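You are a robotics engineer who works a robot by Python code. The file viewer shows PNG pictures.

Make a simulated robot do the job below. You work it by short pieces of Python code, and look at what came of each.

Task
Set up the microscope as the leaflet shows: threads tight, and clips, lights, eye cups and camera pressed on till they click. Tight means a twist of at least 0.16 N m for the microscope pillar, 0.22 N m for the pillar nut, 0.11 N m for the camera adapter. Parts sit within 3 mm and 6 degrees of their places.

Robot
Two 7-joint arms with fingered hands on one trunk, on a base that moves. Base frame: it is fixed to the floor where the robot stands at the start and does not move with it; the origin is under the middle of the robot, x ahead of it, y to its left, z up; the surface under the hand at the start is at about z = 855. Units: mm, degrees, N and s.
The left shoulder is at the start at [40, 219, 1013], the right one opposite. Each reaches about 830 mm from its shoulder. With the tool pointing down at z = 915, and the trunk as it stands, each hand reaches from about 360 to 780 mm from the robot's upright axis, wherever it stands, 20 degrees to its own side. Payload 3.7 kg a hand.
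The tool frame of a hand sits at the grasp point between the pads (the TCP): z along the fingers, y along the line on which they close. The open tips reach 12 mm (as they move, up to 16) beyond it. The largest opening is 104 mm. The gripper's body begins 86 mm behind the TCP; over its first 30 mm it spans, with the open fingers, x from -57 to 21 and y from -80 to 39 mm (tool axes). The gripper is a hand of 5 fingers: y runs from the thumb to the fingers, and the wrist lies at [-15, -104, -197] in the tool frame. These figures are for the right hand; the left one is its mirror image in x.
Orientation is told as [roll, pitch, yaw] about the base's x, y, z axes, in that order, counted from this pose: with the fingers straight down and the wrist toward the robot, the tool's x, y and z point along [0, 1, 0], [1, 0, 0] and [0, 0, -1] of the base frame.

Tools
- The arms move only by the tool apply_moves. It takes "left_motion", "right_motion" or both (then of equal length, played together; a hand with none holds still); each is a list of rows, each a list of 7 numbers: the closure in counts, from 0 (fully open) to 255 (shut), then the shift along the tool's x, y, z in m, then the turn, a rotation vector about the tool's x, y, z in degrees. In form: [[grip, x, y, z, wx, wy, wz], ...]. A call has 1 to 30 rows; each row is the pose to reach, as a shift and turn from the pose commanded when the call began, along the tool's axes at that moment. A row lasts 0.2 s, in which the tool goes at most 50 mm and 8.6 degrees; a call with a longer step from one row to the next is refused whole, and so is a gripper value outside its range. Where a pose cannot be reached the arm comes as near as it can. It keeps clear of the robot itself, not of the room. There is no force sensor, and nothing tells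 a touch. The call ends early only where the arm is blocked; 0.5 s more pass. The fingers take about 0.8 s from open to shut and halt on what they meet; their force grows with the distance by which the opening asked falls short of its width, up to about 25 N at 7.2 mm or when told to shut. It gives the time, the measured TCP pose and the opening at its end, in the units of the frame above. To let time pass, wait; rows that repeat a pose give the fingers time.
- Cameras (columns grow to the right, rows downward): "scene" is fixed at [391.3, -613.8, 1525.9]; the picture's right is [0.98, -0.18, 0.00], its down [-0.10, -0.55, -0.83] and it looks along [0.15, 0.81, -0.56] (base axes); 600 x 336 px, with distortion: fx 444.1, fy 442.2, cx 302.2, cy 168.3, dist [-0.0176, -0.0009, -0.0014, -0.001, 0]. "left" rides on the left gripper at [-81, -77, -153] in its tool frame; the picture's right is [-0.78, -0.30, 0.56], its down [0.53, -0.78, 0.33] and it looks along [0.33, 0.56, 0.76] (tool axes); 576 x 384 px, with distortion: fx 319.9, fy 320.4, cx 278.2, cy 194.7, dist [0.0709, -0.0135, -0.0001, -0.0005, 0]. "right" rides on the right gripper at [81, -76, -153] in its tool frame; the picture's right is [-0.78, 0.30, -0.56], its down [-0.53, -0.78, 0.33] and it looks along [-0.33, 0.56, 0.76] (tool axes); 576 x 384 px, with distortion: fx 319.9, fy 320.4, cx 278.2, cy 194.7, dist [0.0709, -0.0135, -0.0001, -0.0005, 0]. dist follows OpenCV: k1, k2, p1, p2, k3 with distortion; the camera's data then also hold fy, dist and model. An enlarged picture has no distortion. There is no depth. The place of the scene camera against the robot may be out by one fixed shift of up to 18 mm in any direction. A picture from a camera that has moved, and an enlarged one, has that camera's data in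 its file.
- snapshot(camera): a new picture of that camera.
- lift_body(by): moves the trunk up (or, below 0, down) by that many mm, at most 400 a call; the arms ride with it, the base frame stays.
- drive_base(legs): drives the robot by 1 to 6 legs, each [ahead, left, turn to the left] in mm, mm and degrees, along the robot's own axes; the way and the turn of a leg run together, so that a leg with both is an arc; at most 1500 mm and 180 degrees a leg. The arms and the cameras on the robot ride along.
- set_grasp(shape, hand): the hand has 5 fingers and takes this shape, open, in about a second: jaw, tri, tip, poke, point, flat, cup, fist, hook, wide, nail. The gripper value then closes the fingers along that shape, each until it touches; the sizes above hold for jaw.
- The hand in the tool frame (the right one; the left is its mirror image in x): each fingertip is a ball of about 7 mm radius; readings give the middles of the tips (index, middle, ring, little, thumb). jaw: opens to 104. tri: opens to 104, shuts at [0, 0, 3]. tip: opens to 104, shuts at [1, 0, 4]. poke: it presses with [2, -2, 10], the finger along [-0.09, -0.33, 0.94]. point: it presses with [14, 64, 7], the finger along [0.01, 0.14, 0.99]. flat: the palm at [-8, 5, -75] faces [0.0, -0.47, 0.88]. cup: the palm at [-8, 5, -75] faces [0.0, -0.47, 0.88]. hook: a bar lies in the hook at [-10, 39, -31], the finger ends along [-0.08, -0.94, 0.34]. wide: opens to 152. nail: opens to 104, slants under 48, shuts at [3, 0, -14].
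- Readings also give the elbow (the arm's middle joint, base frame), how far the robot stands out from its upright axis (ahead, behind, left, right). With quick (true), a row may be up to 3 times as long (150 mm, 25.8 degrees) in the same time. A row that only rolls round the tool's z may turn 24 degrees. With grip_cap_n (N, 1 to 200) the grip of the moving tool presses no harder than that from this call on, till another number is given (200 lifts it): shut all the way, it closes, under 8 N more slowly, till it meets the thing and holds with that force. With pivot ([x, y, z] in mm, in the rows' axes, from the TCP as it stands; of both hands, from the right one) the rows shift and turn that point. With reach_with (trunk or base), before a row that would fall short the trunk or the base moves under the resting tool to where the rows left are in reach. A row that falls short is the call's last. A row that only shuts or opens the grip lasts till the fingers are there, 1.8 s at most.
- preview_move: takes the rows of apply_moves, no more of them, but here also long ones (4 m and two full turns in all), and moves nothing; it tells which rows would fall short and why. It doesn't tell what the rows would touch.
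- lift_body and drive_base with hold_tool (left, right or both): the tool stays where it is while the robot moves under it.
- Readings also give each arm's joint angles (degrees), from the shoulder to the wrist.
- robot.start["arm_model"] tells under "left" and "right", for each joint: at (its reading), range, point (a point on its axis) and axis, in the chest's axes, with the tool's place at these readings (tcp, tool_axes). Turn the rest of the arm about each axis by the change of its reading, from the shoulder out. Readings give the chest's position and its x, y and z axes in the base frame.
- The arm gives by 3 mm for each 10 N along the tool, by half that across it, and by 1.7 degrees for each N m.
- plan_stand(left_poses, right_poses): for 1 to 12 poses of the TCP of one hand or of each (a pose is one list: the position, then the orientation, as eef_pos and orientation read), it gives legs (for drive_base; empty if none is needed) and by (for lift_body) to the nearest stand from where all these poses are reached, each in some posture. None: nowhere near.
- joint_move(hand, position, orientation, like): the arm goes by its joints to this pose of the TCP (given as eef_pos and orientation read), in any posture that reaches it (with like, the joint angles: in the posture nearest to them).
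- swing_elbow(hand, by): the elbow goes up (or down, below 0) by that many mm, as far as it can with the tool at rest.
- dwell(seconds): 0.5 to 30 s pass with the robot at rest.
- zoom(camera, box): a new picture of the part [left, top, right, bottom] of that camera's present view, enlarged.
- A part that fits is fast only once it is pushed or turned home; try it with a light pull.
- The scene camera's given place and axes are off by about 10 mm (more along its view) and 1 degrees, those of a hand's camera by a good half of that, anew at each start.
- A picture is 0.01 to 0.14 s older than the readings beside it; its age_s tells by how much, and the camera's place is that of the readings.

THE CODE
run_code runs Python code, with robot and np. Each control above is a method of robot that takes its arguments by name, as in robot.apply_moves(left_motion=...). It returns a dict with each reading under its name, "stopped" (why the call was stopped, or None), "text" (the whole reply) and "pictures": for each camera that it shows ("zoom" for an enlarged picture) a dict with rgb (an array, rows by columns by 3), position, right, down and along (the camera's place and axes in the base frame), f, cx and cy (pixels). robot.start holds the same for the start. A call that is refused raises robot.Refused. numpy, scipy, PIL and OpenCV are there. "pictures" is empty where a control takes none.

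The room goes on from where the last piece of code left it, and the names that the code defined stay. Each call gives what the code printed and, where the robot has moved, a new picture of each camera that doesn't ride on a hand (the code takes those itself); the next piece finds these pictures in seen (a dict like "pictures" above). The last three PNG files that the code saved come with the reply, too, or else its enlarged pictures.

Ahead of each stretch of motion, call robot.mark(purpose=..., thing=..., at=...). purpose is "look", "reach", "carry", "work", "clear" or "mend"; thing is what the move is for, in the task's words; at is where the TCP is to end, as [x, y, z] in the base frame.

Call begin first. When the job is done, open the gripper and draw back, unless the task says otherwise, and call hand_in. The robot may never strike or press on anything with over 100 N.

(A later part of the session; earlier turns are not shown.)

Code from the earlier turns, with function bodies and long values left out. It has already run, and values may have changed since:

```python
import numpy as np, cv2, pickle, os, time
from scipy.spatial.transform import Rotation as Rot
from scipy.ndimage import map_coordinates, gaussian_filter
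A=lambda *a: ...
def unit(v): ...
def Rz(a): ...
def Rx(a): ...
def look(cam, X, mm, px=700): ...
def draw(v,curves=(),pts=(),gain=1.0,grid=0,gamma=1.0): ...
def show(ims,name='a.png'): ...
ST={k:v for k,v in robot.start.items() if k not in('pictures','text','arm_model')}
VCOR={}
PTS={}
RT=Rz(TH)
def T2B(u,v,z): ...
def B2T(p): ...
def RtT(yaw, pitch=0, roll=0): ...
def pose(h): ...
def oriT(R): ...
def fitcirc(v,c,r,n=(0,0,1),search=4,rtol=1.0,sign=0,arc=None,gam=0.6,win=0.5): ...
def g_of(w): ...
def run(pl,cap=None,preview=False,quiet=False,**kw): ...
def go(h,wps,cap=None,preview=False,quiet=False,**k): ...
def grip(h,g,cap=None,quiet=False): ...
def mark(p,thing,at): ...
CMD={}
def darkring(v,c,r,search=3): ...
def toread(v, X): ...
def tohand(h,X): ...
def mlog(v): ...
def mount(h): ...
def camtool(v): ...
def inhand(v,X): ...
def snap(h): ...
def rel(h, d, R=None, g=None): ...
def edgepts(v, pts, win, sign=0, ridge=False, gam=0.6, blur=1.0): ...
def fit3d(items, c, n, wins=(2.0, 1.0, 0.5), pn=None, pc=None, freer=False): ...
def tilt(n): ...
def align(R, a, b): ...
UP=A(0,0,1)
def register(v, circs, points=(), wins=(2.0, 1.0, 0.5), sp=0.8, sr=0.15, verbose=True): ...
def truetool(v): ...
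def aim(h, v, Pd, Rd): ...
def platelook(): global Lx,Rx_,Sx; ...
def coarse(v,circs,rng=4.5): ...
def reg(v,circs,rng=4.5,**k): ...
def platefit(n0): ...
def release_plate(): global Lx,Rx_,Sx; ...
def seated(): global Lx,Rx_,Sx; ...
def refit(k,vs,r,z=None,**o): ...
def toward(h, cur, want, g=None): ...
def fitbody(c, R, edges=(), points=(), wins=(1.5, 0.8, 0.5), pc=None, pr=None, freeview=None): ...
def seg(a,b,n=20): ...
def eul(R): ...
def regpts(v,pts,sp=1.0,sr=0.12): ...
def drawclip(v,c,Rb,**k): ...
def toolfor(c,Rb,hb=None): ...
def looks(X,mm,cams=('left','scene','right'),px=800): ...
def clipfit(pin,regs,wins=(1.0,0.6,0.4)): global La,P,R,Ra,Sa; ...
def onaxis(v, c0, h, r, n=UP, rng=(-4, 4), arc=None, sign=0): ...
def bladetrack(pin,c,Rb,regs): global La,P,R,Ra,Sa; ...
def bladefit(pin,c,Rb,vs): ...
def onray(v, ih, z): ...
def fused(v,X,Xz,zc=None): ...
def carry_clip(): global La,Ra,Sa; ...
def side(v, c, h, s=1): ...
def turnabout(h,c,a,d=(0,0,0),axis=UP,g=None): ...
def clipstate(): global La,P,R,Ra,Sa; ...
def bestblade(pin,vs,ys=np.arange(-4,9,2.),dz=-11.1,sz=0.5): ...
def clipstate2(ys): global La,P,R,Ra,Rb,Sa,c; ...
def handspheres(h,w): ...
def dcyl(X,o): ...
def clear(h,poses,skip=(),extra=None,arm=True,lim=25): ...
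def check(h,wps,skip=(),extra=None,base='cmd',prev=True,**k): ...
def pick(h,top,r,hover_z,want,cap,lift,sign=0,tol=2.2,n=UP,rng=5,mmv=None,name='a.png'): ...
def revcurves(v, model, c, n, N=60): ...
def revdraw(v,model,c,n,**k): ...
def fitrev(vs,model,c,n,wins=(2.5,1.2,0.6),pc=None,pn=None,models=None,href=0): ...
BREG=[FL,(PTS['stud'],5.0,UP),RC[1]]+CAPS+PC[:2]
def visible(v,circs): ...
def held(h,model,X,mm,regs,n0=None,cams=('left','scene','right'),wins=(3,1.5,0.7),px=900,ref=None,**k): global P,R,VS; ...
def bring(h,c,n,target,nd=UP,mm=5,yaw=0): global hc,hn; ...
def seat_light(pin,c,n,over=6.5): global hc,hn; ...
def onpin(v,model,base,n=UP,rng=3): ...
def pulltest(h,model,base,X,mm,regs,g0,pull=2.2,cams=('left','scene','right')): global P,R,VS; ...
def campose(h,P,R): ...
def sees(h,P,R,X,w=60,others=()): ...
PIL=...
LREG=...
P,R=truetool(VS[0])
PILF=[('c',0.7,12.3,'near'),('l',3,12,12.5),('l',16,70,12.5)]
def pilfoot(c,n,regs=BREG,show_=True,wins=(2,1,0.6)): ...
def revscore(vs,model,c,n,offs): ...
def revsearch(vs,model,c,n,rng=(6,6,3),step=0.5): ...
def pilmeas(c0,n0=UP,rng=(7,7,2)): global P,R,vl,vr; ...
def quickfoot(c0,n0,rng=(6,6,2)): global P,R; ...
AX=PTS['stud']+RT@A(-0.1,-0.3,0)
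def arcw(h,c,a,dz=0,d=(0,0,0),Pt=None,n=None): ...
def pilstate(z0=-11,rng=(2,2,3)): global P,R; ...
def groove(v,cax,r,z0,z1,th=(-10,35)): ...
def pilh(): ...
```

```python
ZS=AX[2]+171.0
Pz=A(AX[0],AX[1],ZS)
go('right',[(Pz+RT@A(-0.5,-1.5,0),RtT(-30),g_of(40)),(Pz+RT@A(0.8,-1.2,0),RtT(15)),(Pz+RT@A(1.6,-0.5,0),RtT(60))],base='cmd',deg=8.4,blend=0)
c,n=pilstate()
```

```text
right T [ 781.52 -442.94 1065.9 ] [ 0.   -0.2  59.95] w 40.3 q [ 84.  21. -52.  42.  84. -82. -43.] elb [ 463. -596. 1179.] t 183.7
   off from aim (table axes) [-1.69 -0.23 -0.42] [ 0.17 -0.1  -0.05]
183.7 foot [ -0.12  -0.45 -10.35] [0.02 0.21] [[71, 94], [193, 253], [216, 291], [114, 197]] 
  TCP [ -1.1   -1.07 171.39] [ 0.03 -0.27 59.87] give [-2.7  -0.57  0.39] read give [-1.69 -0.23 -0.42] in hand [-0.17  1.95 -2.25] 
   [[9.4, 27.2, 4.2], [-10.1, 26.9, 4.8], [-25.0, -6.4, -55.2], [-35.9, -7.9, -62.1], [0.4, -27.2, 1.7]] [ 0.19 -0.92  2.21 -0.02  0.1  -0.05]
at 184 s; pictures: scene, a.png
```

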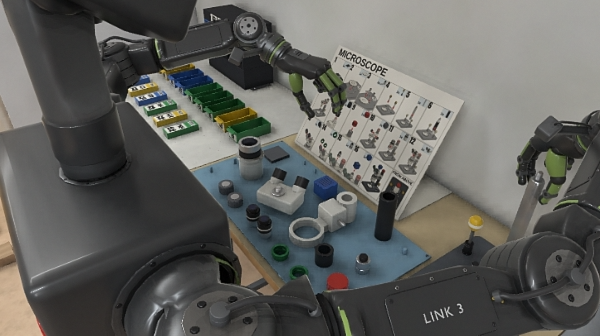

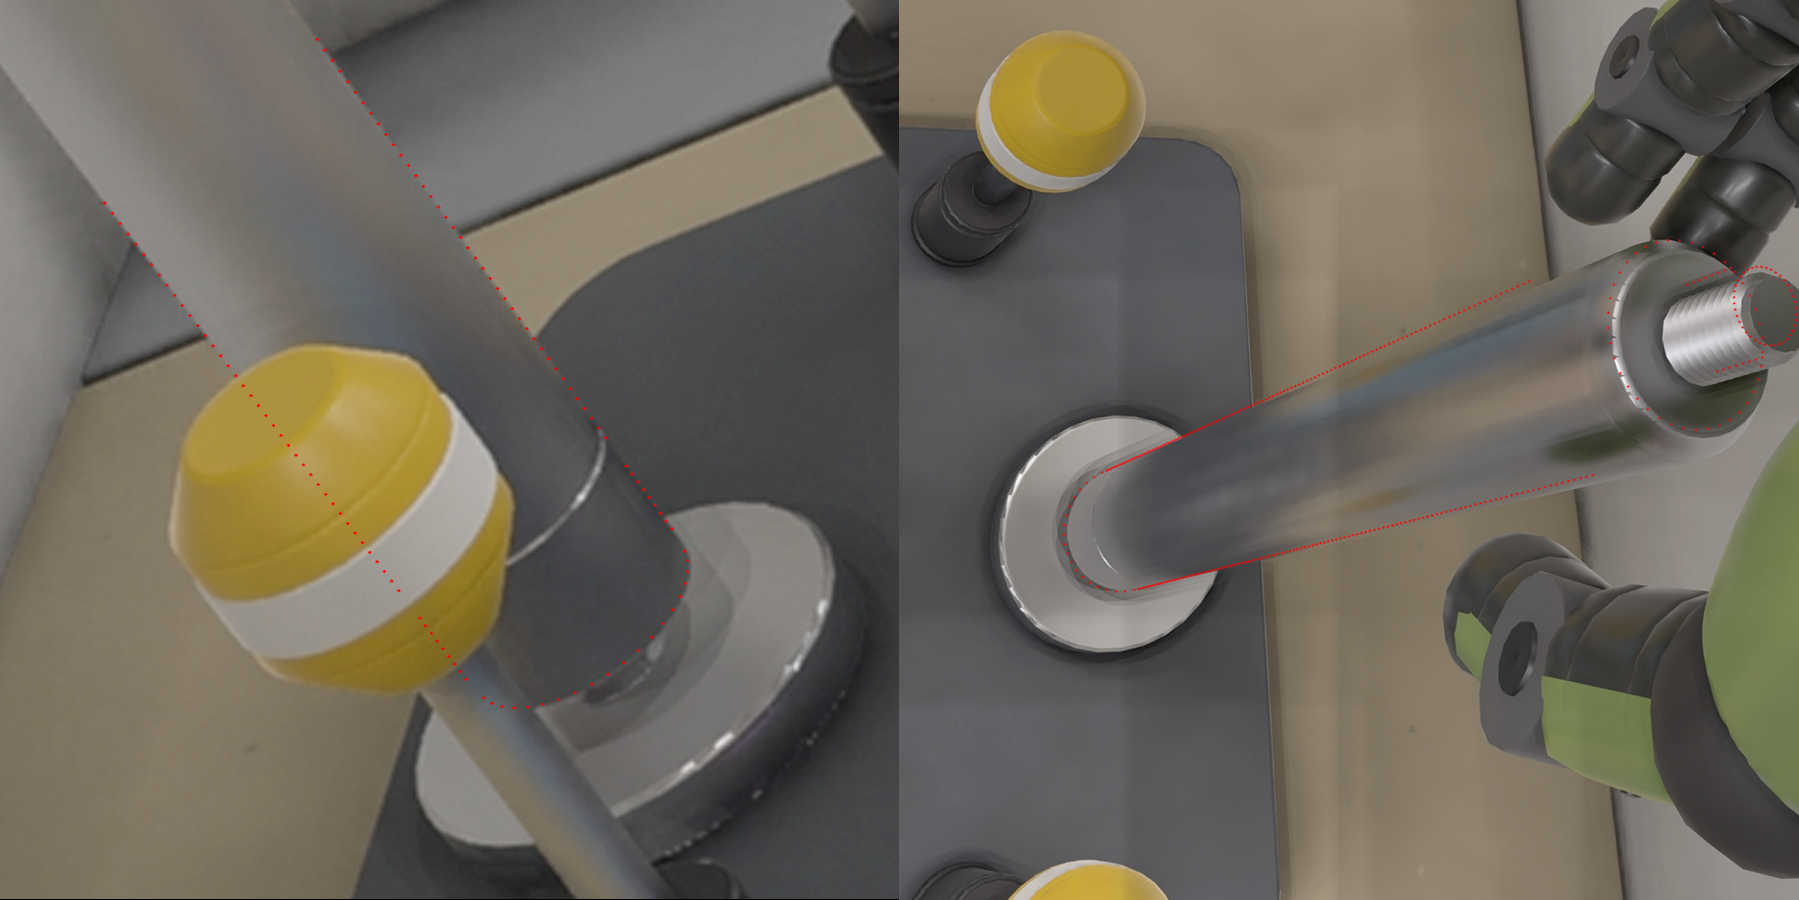

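```python
def spos(y,z): return A(AX[0],AX[1],z)+RT@A(np.interp(y,[-60,0,60],[-0.8,0.8,1.9]),np.interp(y,[-60,0,60],[-1.5,-1.4,-0.3]),0)
def stroke(y0,y1,z,dz,cap,w=38,back=True,h='right',deg=8.4):
    grip(h,255,cap=cap,quiet=True); t0=ST[h+'_fingertips']
    go(h,[(spos(y,z+dz*(y-y0)/(y1-y0)),RtT(y)) for y in np.linspace(y0,y1,5)[1:]],base='cmd',deg=deg,blend=0,quiet=True)
    P_,R_=pose(h); print('  end give',B2T(P_-CMD[h][0]),round(oriT(R_)[2]-y1,2),[t0[i] for i in(0,1,4)],[ST[h+'_fingertips'][i] for i in(0,1,4)])
    if back: windback(y0,y1,z+dz,w,h)
def windback(y0,y1,z,w=38,h='right'):
    grip(h,g_of(w),quiet=True)
    go(h,[(spos(y,z),RtT(y)) for y in np.linspace(y1,y0,5)[1:]],base='cmd',deg=8.4,blend=0,quiet=True)
def piltop(z0):
    v=look('scene',A(AX[0],AX[1],z0-7),25,700)
    M=[('c',200,10.7,'near'),('l',203,211,5),('c',214,4.2,'all'),('l',180,195,12.5)]
    c=revsearch([v],M,A(AX[0],AX[1],z0-214),UP,(0,1,3),0.2); c,n,q=fitrev([v],M,c,UP,(0.8,0.5),pc=(0.01,1,5),pn=0.01)
    print('  top z',round(c[2]+214,2),q); return c[2]+214,revdraw(v,M,c,n,gamma=0.8)
zt,im0=piltop(1099); ims=[im0]; pilh()
for i in range(2):
    stroke(60,-60,ZS,-0.6,13); ZS-=0.6
    zt,im=piltop(zt-0.6); ims.append(im)
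    vl=look('left',T2B(735,-442,900),120,1300); reg(vl,BREG[:1]+BREG[2:]+LREG); pilh()
show(ims,'a.png')
```

```text
top z 1100.03 [[76, 129]]
  groove [('left', np.float64(902.65), 45.9), ('scene', np.float64(895.35), 0.2)]
  end give [-1.68  1.55 -0.62] 0.15 [[9.4, 15.2, 4.4], [-8.7, 13.7, 3.0], [0.5, -18.3, 2.2]] [[9.4, 15.2, 4.4], [-7.3, 14.0, 3.7], [0.2, -19.7, 1.2]]
  top z 1099.42 [[78, 125]]
 reg left [ 0.24 -0.46  2.4  -0.01  0.1  -0.1 ] [15, 53, 11, 1, 43, 89, 33, 8, 14, 59, 2, 36] []
  groove [('left', np.float64(902.0), 50.7), ('scene', np.float64(905.1), 0.3)]
  end give [-1.69  0.34 -0.22] 0.15 [[9.2, 14.4, 3.7], [-7.8, 13.3, 3.6], [-1.0, -19.5, 2.2]] [[9.2, 14.4, 3.7], [-9.2, 11.7, 2.9], [-0.2, -17.6, 3.0]]
  top z 1098.89 [[73, 126]]
 reg left [ 0.16 -0.47  2.32 -0.01  0.12 -0.11] [13, 50, 7, 1, 46, 88, 27, 8, 16, 63, 2, 34] []
  groove [('left', np.float64(901.45), 25.3), ('scene', np.float64(892.0), 0.5)]
at 204 s; pictures: scene
```

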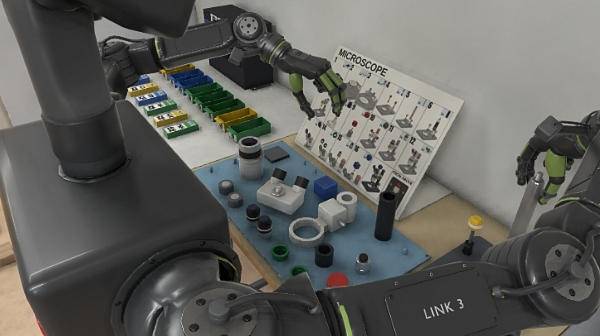

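```python
def cycle(z,dz,cap,y0=60,y1=-60,w=40,h='right',back=True):
    b=CMD[h]; ps=[(b[0],b[1],255)]
    tot=y0-y1; n=int(np.ceil((tot-9)/8.45)); ys=np.r_[y0-np.linspace(4.5,tot-4.5,n+1),y1]
    ps+=[(spos(y,z+dz*(y-y0)/(y1-y0)),RtT(y),255) for y in ys]
    if back:
        Pe=ps[-1][0]; g=g_of(w); ps.append((Pe,RtT(y1),g))
        k=int(np.ceil((tot-16)/21)); ps.append((spos((y0+y1)/2,z+dz),RtT(y1+8),g))
        ps+=[(ps[-1][0],RtT(y),g) for y in np.linspace(y1+8,y0-8,k+1)[1:]]; ps.append((spos(y0,z+dz),RtT(y0),g))
    r=run({h:(b,ps)},cap=cap,quiet=True); print(ST['t'],len(ps),'give',B2T(pose(h)[0]-CMD[h][0]),round(oriT(pose(h)[1])[2],2))
for i in range(5):
    cycle(ZS,-0.6,13); ZS-=0.6
    z0=zt; zt,im=piltop(zt-0.5)
    if z0-zt<0.35: break
show(im,'b.png')
```

```text
211.2 25 give [-2.08  1.27 -0.72] 60.25
  top z 1098.35 [[74, 130]]
218.1 25 give [-1.78  0.25  1.58] 60.35
  top z 1097.81 [[75, 125]]
225.0 25 give [-1.87  0.29 -0.32] 59.95
  top z 1097.26 [[80, 127]]
232.3 25 give [-2.68  0.22  0.18] 60.25
  top z 1096.69 [[76, 125]]
239.4 25 give [-1.19  1.3  -0.12] 60.35
  top z 1096.17 [[76, 130]]
at 239 s; pictures: scene, b.png
```

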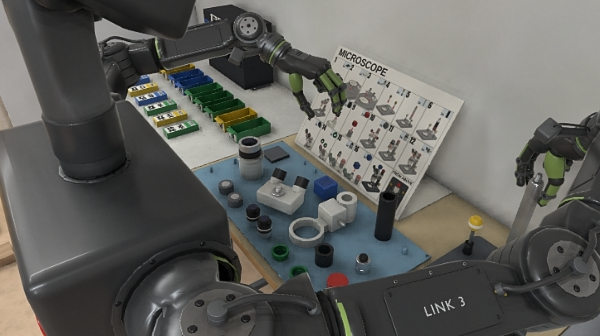

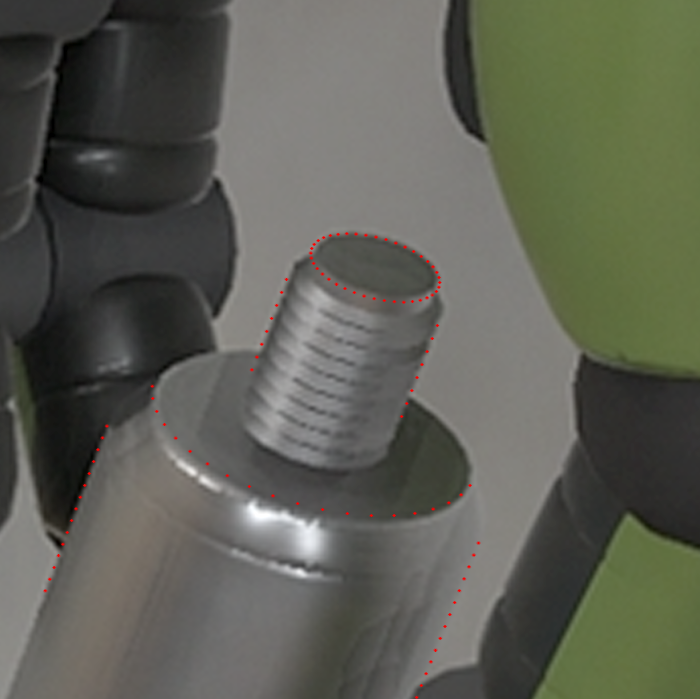

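```python
def leftgroove():
    vl=look('left',T2B(735,-442,900),120,1300); reg(vl,BREG[:1]+BREG[2:]+LREG,verbose=False)
    v=look('left',PTS['stud']+A(0,0,-5),35,900); zs,p=groove(v,AX,12.4,892,910,(15,50)); p=p-gaussian_filter(p,25); print('  groove',round(zs[p.argmax()],2),VCOR[vl.key]); return zs[p.argmax()],v
def back(z,y0=60,y1=-60,w=40,h='right'):
    b=CMD[h]; g=g_of(w); tot=y0-y1; k=int(np.ceil((tot-16)/21)); m=spos((y0+y1)/2,z)
    ps=[(b[0],b[1],g),(m,RtT(y1+8),g)]+[(m,RtT(y),g) for y in np.linspace(y1+8,y0-8,k+1)[1:]]+[(spos(y0,z),RtT(y0),g)]
    run({h:(b,ps)},quiet=True)
gz,v0=leftgroove(); ims=[v0]
for i in range(3):
    cycle(ZS,-0.5,18,back=False); ZS-=0.5
    g0_=gz; gz,v=leftgroove(); print(ST['right_fingertips'])
    if g0_-gz<0.38 or i==2: break
    back(ZS)
show([draw(v0,gamma=0.7),draw(v,gamma=0.7)],'a.png')
```

```text
groove 898.6 [-0.28 -0.22  2.36 -0.02  0.17 -0.18]
243.9 17 give [-2.19  0.68 -0.22] -60.15
  groove 898.05 [-0.03 -0.87  2.16 -0.03  0.14 -0.2 ]
[[9.6, 14.0, 5.3], [-8.3, 12.6, 2.9], [-25.2, -5.5, -65.0], [-37.2, -5.5, -69.9], [-0.4, -18.1, 3.3]]
251.5 17 give [-1.84  0.96 -0.92] -59.95
  groove 897.5 [ 0.04 -0.65  2.47 -0.01  0.13 -0.2 ]
[[10.4, 14.9, 3.5], [-9.0, 13.8, 4.1], [-25.6, -4.8, -65.5], [-37.4, -5.8, -69.8], [0.1, -16.9, 2.2]]
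259.3 17 give [-2.24  0.82 -0.82] -60.15
  groove 896.85 [ 0.16 -0.86  2.43 -0.03  0.13 -0.22]
[[8.9, 15.3, 3.9], [-8.5, 13.0, 3.4], [-24.3, -4.7, -65.8], [-37.5, -5.6, -70.2], [0.0, -17.8, 3.0]]
at 259 s; pictures: scene, a.png
```

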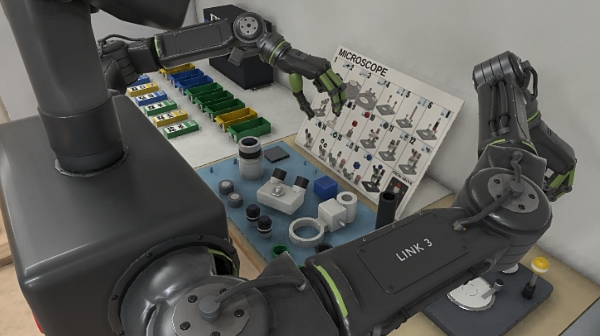

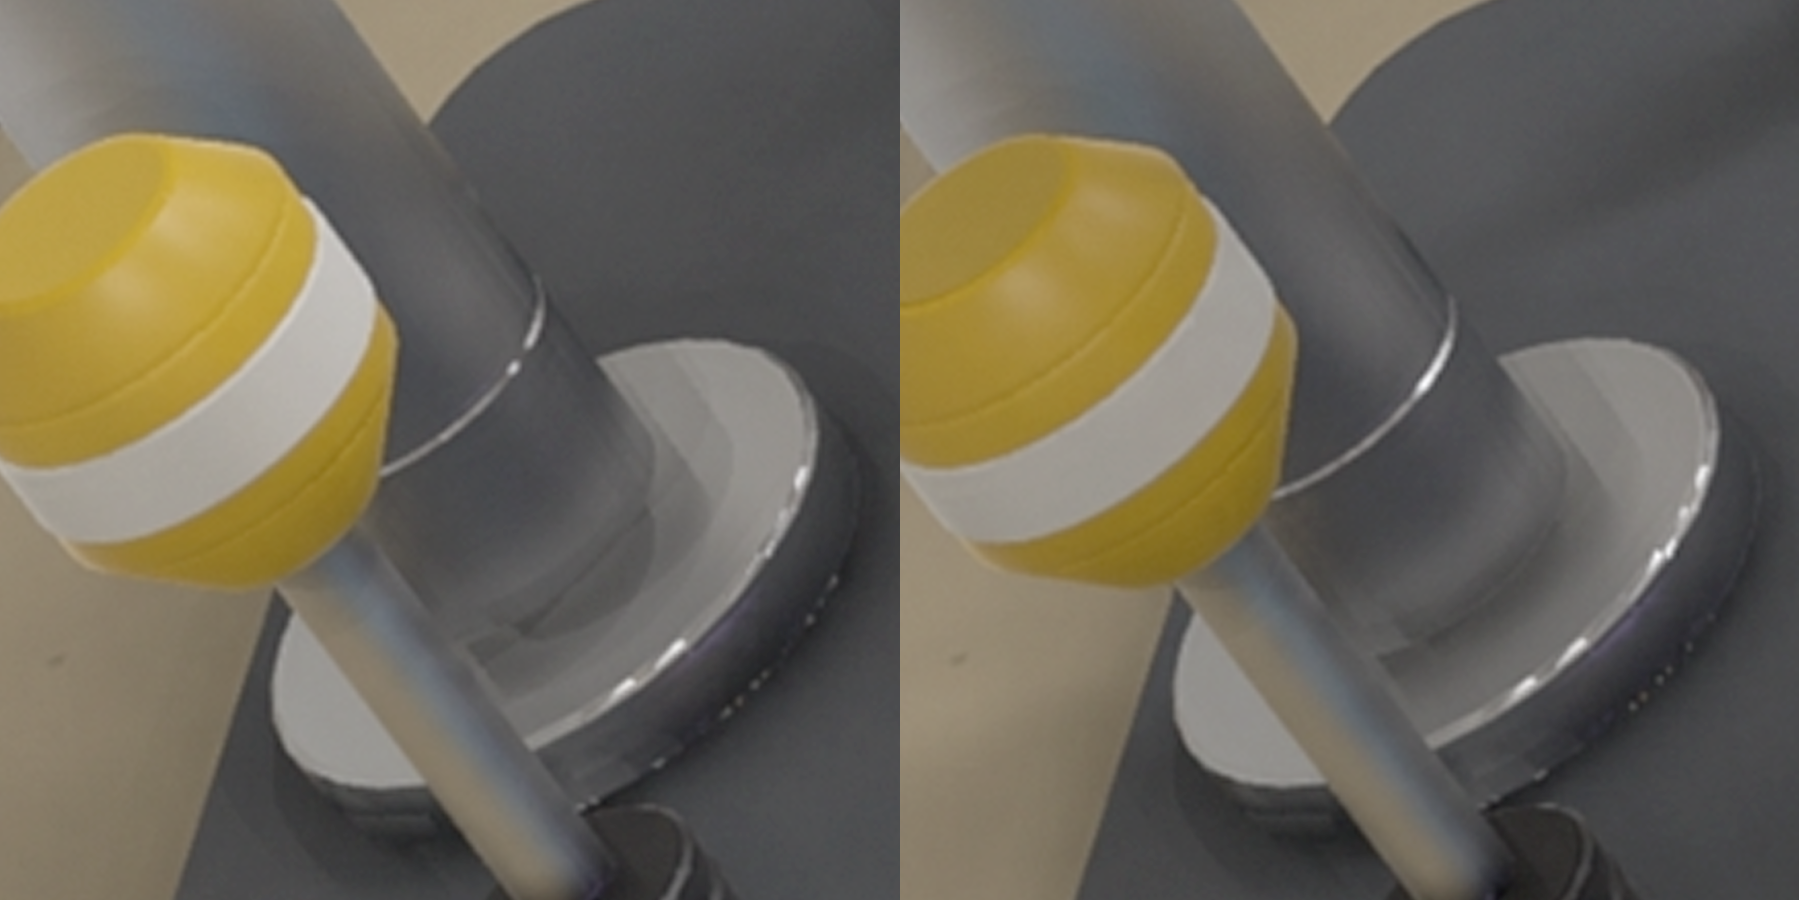

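```python
back(ZS)
zt,im=piltop(1094.4)
def yawgive(h='right'):
    global P,R,vr
    vr=look(h,T2B(760,-442,900),120,1300); mlog(vr); reg(vr,visible(vr,BREG[:1]+BREG[2:]+LREG),verbose=False); P,R=truetool(vr)
    e=lambda R_: np.degrees(Rot.from_matrix(RT.T@R_@CMD[h][1].T@RT).as_rotvec())
    print('  turn give: read',e(pose(h)[1]),'camera read',e(camtool(vr)[1]),'seen',e(R),'q7',ST[h+'_joint angles'],[ST[h+'_fingertips'][i] for i in(0,1,4)])
yawgive(); va=look('right',A(AX[0],AX[1],zt-10),25,700)
cycle(ZS,-0.1,20,y0=60,y1=15,back=False); yawgive(); vb=look('right',A(AX[0],AX[1],zt-10),25,700)
z2,im2=piltop(zt); leftgroove()
show([im,im2],'a.png'); show([va,vb],'b.png')
```

```text
top z 1094.44 [[78, 127]]
  turn give: read [0.24 0.21 0.15] camera read [ 0.34  0.05 -0.02] seen [0.39 0.22 0.06] q7 [86.1, 22.5, -62.1, 42.2, 93.1, -77.2, -43.4] [[9.0, 27.0, 3.6], [-8.8, 26.9, 3.7], [-0.2, -27.6, 3.3]]
265.8 8 give [-3.29 -0.16 -1.42] 15.15
  turn give: read [0.04 0.22 0.15] camera read [-0.03  0.12 -0.02] seen [-0.15  0.12  0.03] q7 [86.3, 30.5, -72.1, 69.4, 67.0, -69.5, 23.4] [[9.8, 14.7, 3.3], [-9.3, 12.9, 3.9], [-0.6, -18.4, 2.6]]
  top z 1095.62 [[45, 67]]
  groove 896.65 [ 0.13  0.02  2.15 -0.1   0.14 -0.19]
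at 266 s; pictures: scene, a.png, b.png
```

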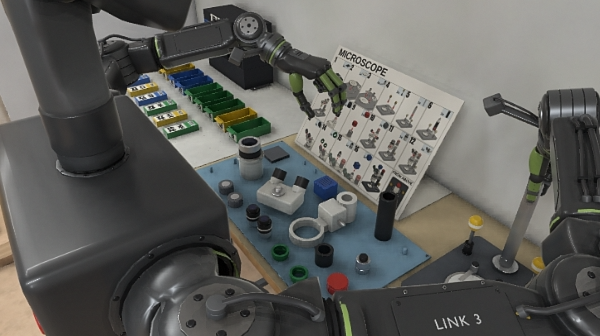

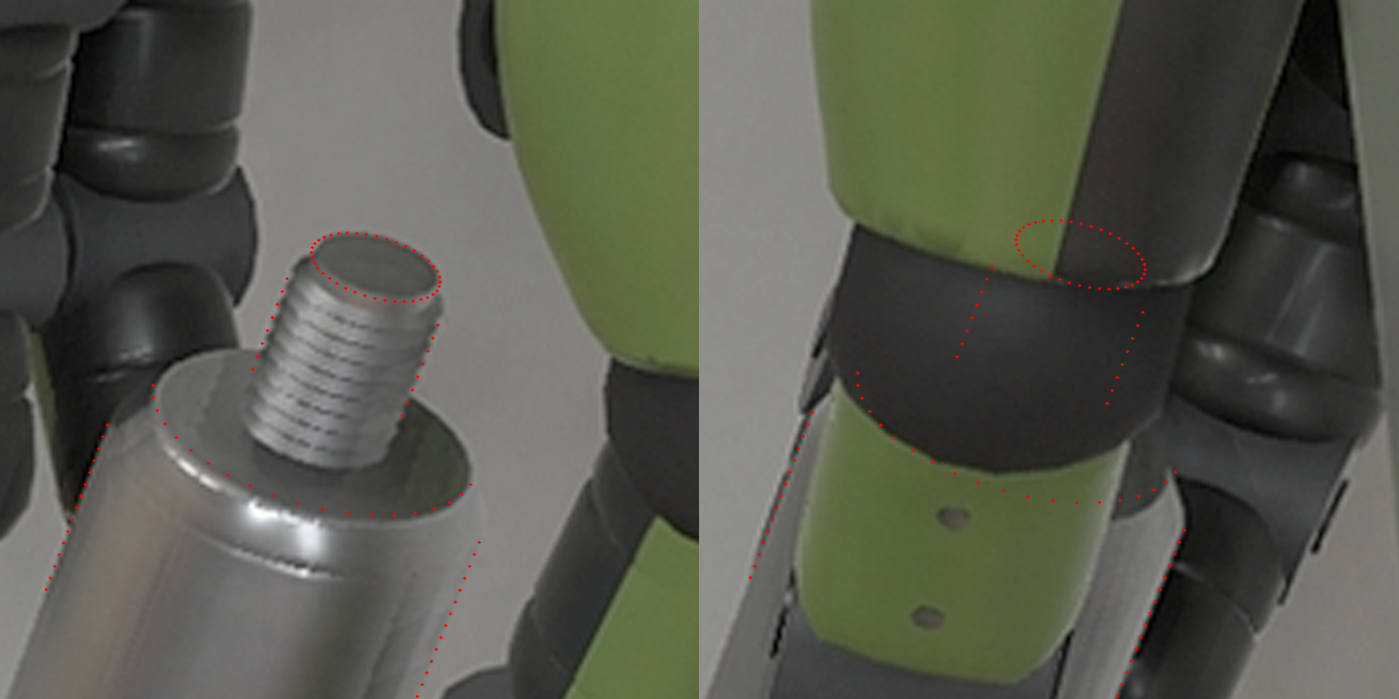

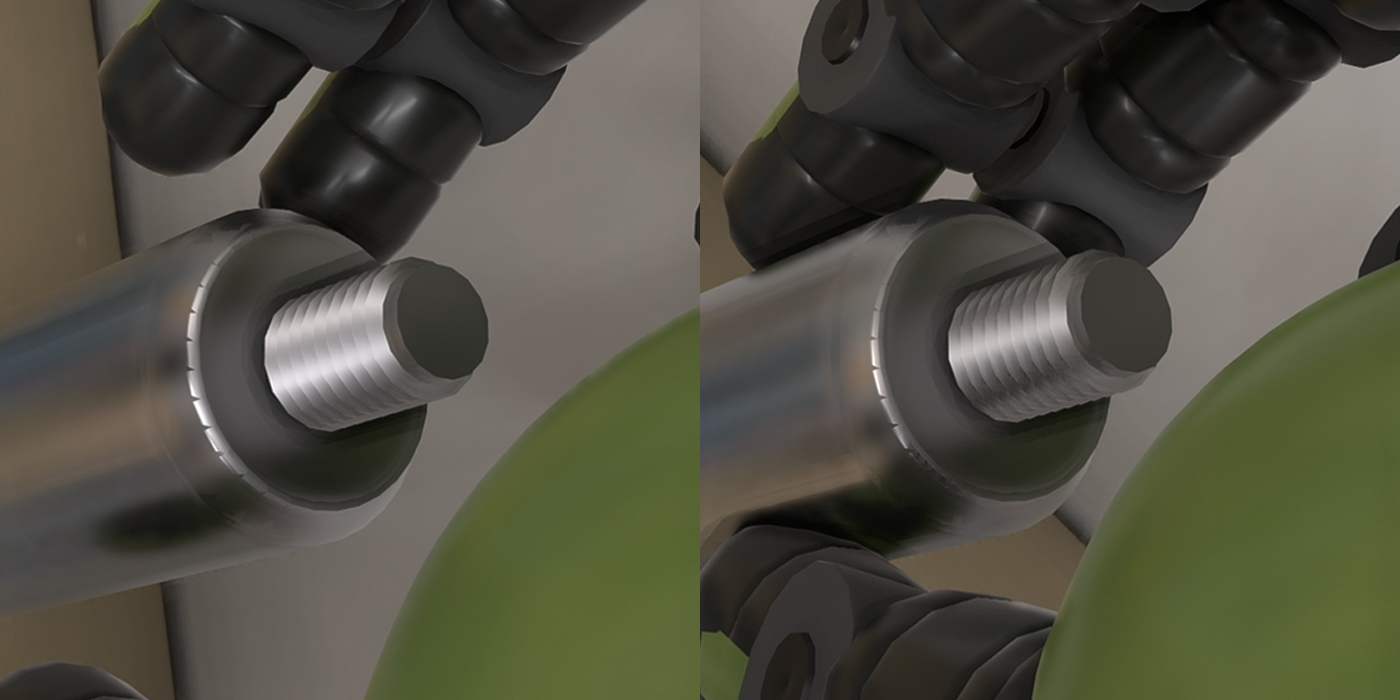

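```python
def turnto(y,z,h='right',deg=7):
    y0=oriT(CMD[h][1])[2]; z0=CMD[h][0][2]
    go(h,[(spos(a,z0+(z-z0)*(a-y0)/(y-y0)),RtT(a)) for a in np.linspace(y0,y,4)[1:]],base='cmd',deg=deg,blend=0,quiet=True)
ims=[vb]
for y in(-22,-58):
    turnto(y,ZS-0.2); yawgive(); leftgroove(); ims.append(look('right',A(AX[0],AX[1],zt-10),25,700))
show([i.img[100:600,100:600] for i in ims],'b.png')
```

```text
turn give: read [ 0.06 -0.13 -0.15] camera read [-0.18 -0.1  -0.14] seen [-0.08 -0.05  0.21] q7 [89.7, 24.0, -78.2, 70.0, 51.4, -85.7, 65.8] [[8.8, 14.6, 3.6], [-9.3, 12.9, 3.9], [-0.4, -17.2, 2.5]]
  groove 896.55 [ 0.05  0.11  2.36 -0.09  0.14 -0.19]
  turn give: read [-0.19  0.12  0.45] camera read [-0.13  0.21  0.29] seen [-0.24  0.26  0.39] q7 [92.1, 10.8, -81.7, 51.8, 48.7, -101.8, 92.0] [[10.1, 15.3, 3.8], [-8.4, 11.7, 4.1], [-0.2, -18.5, 2.8]]
  groove 896.4 [ 0.22 -0.23  2.15 -0.13  0.13 -0.18]
at 270 s; pictures: scene, b.png
```

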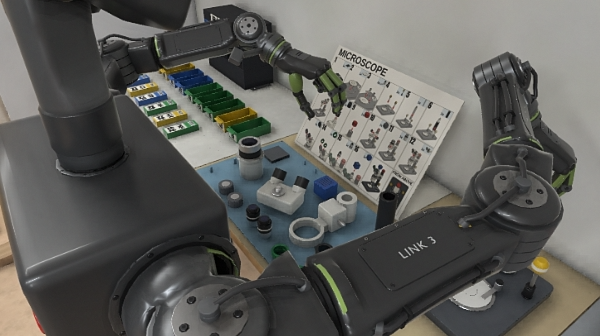

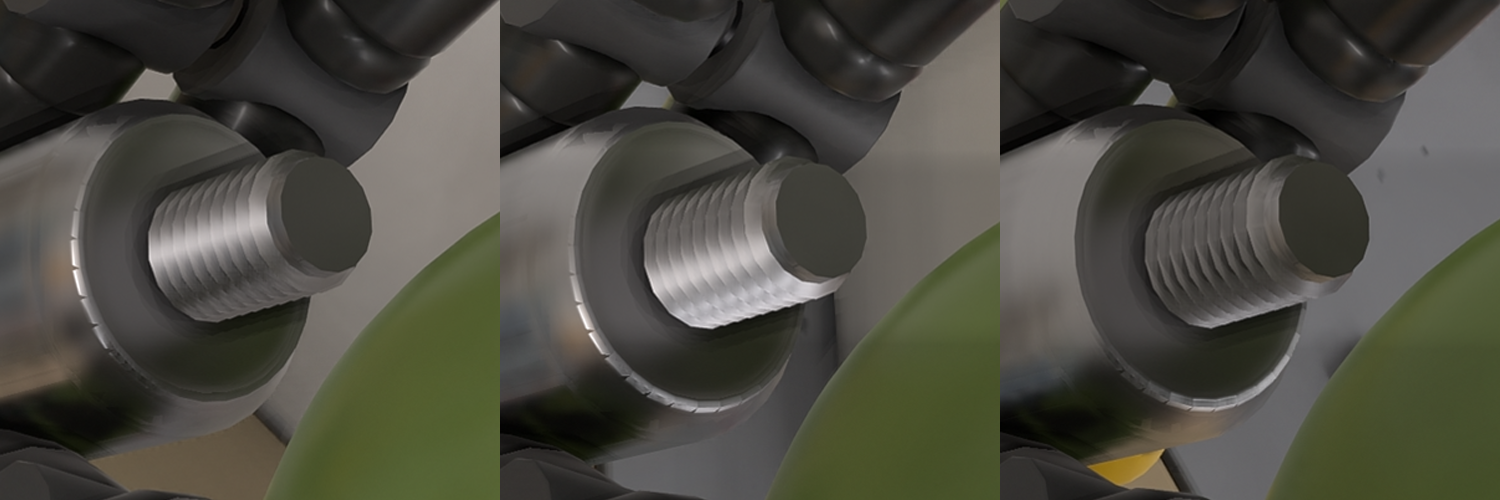

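```python
ZS-=0.3
back(ZS,y0=50,y1=-58)
zt,im=piltop(1093.9); yawgive(); ims=[look('right',A(AX[0],AX[1],zt-10),25,700)]
grip('right',255,cap=20,quiet=True); yawgive(); ims.append(look('right',A(AX[0],AX[1],zt-10),25,700))
turnto(28,ZS-0.1,deg=6); yawgive(); leftgroove(); ims.append(look('right',A(AX[0],AX[1],zt-10),25,700))
show([i.img[100:600,100:600] for i in ims],'b.png')
```

```text
top z 1093.85 [[67, 113]]
  turn give: read [ 0.13  0.15 -0.15] camera read [ 0.07  0.2  -0.09] seen [0.12 0.25 0.01] q7 [84.9, 26.1, -64.0, 51.6, 88.4, -72.4, -28.2] [[9.3, 26.7, 3.9], [-9.4, 27.0, 3.9], [0.1, -28.0, 3.3]]
  turn give: read [ 0.13  0.15 -0.15] camera read [0.08 0.08 0.01] seen [0.1  0.24 0.01] q7 [84.9, 26.1, -64.0, 51.7, 88.4, -72.4, -28.2] [[9.0, 15.8, 4.1], [-10.0, 13.7, 3.4], [0.2, -16.8, 3.2]]
  turn give: read [ 0.09  0.05 -0.05] camera read [ 0.    0.11 -0.06] seen [-0.01  0.09  0.08] q7 [86.7, 30.5, -71.5, 64.7, 77.0, -66.9, 5.0] [[9.8, 14.8, 3.2], [-10.0, 13.7, 3.4], [0.2, -16.8, 3.2]]
  groove 896.3 [-0.04 -0.12  2.13 -0.12  0.14 -0.18]
at 277 s; pictures: scene, b.png
```

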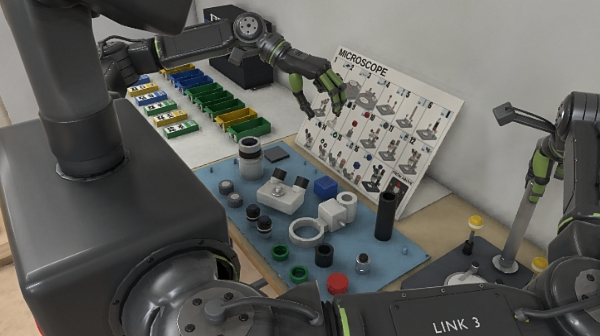

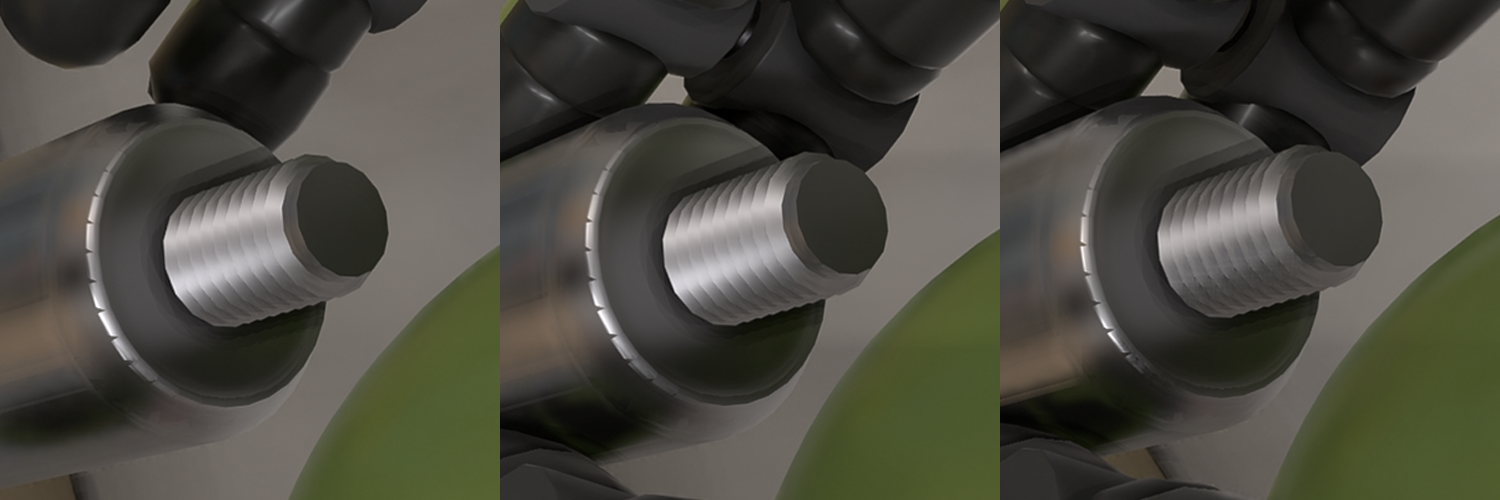

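```python
ims=ims[-1:]
for y in(-15,-58):
    turnto(y,ZS-0.2); yawgive(); gz,v=leftgroove(); ims.append(look('right',A(AX[0],AX[1],zt-10),25,700))
show([i.img[100:600,100:600] for i in ims],'b.png'); show(draw(v,gamma=0.7),'a.png')
```

```text
turn give: read [0.24 0.14 0.45] camera read [0.22 0.18 0.52] seen [0.13 0.25 0.33] q7 [89.7, 26.1, -78.4, 71.1, 54.6, -81.1, 58.9] [[9.8, 14.8, 3.2], [-10.0, 13.7, 3.4], [-2.4, -16.3, 3.2]]
  groove 896.05 [ 0.02  0.27  2.43 -0.07  0.17 -0.2 ]
  turn give: read [-0.27  0.42  0.15] camera read [-0.31  0.48  0.18] seen [-0.36  0.46  0.48] q7 [91.8, 10.8, -80.8, 51.7, 48.0, -102.3, 91.5] [[9.1, 15.8, 3.1], [-10.6, 8.3, 1.6], [-3.4, -14.3, 2.2]]
  groove 895.9 [-0.59 -0.16  2.68 -0.15  0.17 -0.16]
at 280 s; pictures: scene, b.png, a.png
```

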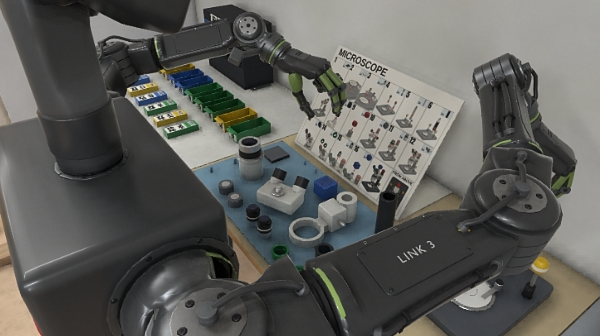

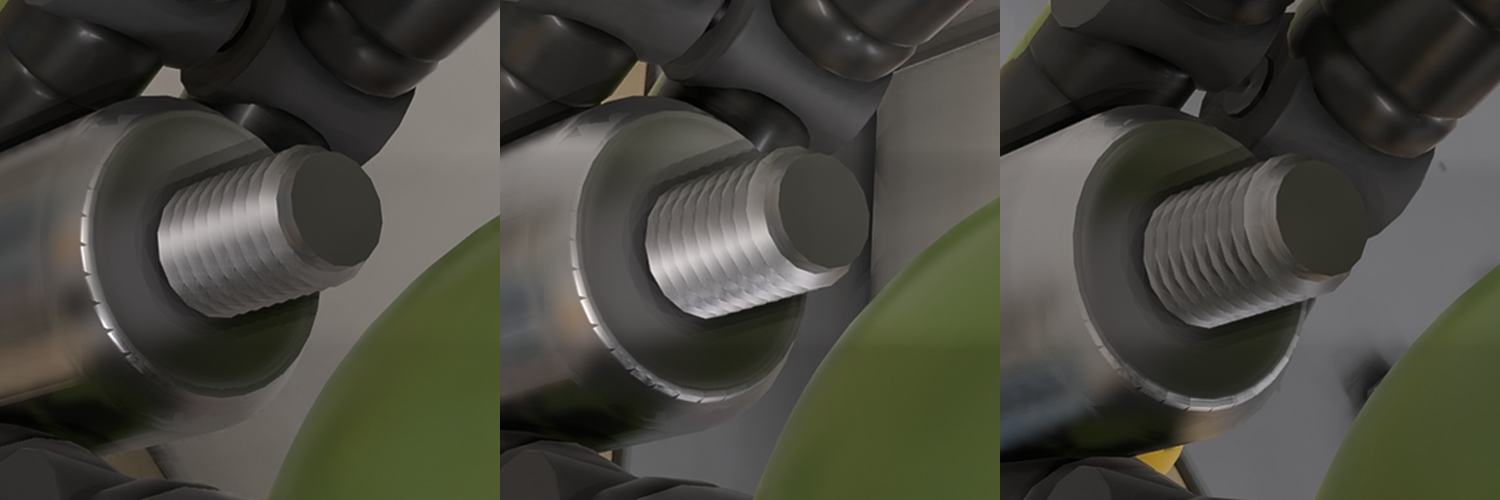

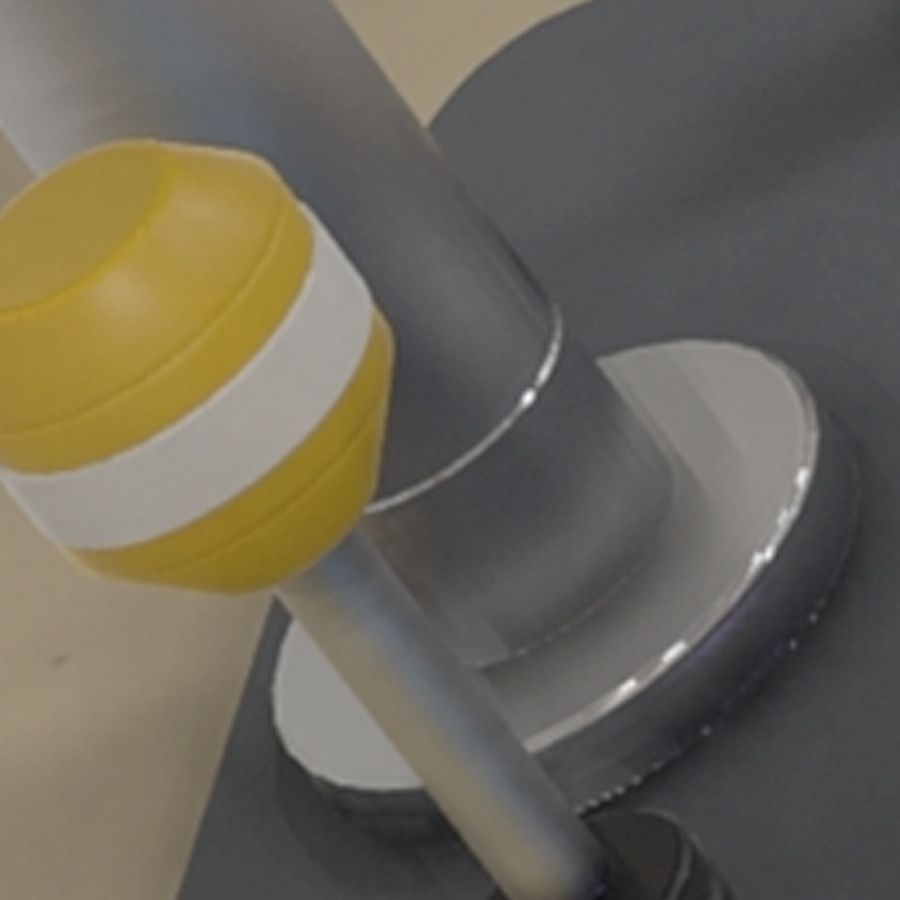

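```python
ZS-=0.2
def basecheck():
    v=look('scene',T2B(720,-442,900),130,1300); out=[]
    for it in [BREG[5],LREG[0],LREG[3]]:
        f=fitcirc(v,it[0],it[1],search=4,rtol=0.2,sign=it[3].get('sign',0)); out.append((B2T(f[0]-it[0])[:2].round(2),round(f[2],2)))
    print('  base',out)
back(ZS,y0=25,y1=-58)
basecheck(); yawgive(); ims=[look('right',A(AX[0],AX[1],zt-10),25,700)]; sv=[look('left',A(AX[0],AX[1],zt-10),25,500)]
grip('right',255,cap=25,quiet=True)
for y in (15,5):
    turnto(y,ZS,deg=4); yawgive(); ims.append(look('right',A(AX[0],AX[1],zt-10),25,700)); sv.append(look('left',A(AX[0],AX[1],zt-10),25,500))
leftgroove(); basecheck()
show([i.img[100:600,100:600] for i in ims],'b.png'); show(sv,'a.png')
```

```text
base [(array([5.25, 2.12]), 0.26), (array([0.8 , 0.63]), 0.62), (array([1.04, 0.65]), 0.76)]
  turn give: read [-0.13  0.05 -0.05] camera read [-0.18 -0.01 -0.09] seen [-0.26  0.12 -0.  ] q7 [87.2, 30.7, -72.2, 66.2, 75.0, -67.3, 9.6] [[9.0, 25.6, 3.8], [-9.0, 26.7, 3.7], [-0.1, -27.9, 3.0]]
  turn give: read [-0.17 -0.15  0.15] camera read [-0.25 -0.18  0.25] seen [-0.27 -0.26  0.21] q7 [88.2, 30.8, -75.1, 69.5, 68.8, -68.2, 23.9] [[10.1, 13.9, 4.1], [-7.6, 15.1, 4.1], [-2.6, -16.2, 3.4]]
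  turn give: read [ 0.01 -0.1   0.55] camera read [-0.1  -0.15  0.51] seen [-0.23 -0.17  0.48] q7 [88.7, 30.0, -76.4, 71.4, 63.0, -71.4, 36.6] [[10.1, 13.9, 4.1], [-9.9, 13.2, 3.6], [-3.6, -16.2, 2.2]]
  groove 896.0 [-0.29 -0.42  2.21 -0.07  0.1  -0.18]
  base [(array([-1.47,  0.16]), 0.32), (array([0.86, 0.61]), 0.63), (array([-3.22,  3.42]), 0.21)]
at 288 s; pictures: scene, b.png, a.png
```

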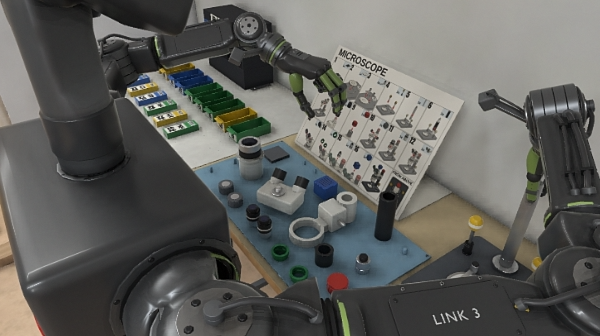

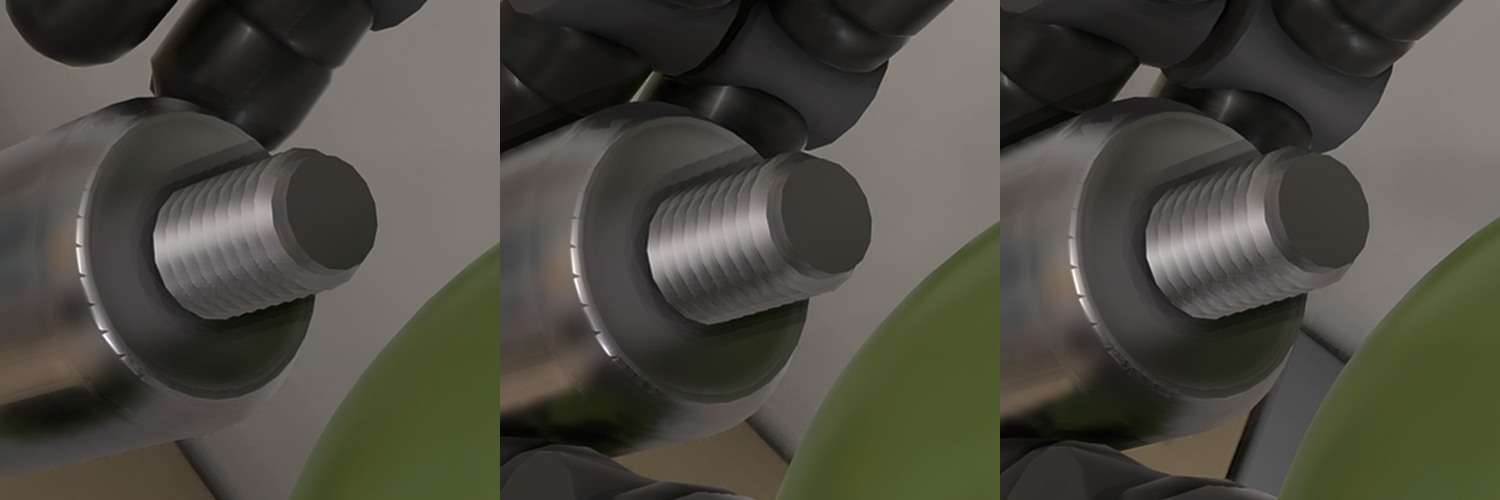

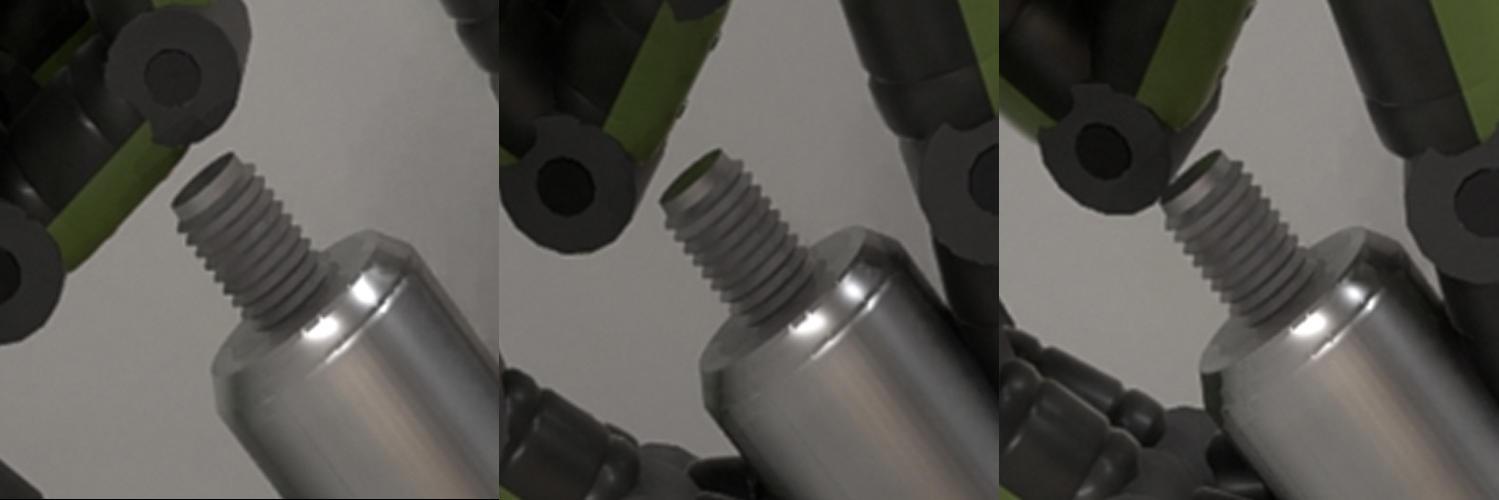

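```python
def facets(v,c0,r,Ns=range(8,34)):
    f=fitcirc(v,c0,r,search=3,rtol=0.3); c=f[0]; t=np.linspace(0,2*np.pi,360,endpoint=False); rs=np.arange(f[1]-0.5,f[1]+0.5,0.01)
    X=c+rs[None,:,None]*np.stack([np.cos(t),np.sin(t),0*t],-1)[:,None,:]; u=v.proj(X).astype('f4')
    g=cv2.GaussianBlur(((v.img/255.)**0.6).astype('f4'),(0,0),1.0); S=cv2.remap(g,u[...,0],u[...,1],1); D=np.linalg.norm(S[:,8:]-S[:,:-8],axis=-1)
    e=rs[4:-4][D.argmax(1)]; e=np.clip(e-gaussian_filter(e,12,mode='wrap'),-0.15,0.15); F=np.fft.rfft(e)/180
    N=max(Ns,key=lambda k:abs(F[k])); return N,round(abs(F[N]),3),round(np.degrees(-np.angle(F[N]))/N%(360/N),1)
for v in ims: print(facets(v,A(AX[0],AX[1],1092.8),4.2))
```

```text
(16, np.float64(0.033), np.float64(19.1))
(16, np.float64(0.032), np.float64(17.2))
(10, np.float64(0.035), np.float64(12.9))
at 288 s; pictures: none, as the robot has not moved
```

```python
for v in ims+[look('right',A(AX[0],AX[1],1092.8),10,600)]: print(facets(v,A(AX[0],AX[1],1092.8),4.2,[16]))
print(np.degrees(0), oriT(CMD['right'][1]))
v=look('right',A(AX[0],AX[1],1092.8),10,600); show(draw(v,gamma=0.6),'a.png')
```

```text
(16, np.float64(0.033), np.float64(19.1))
(16, np.float64(0.032), np.float64(17.2))
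(16, np.float64(0.03), np.float64(19.8))
(16, np.float64(0.035), np.float64(20.0))
0.0 [0. 0. 5.]
at 288 s; pictures: a.png
```

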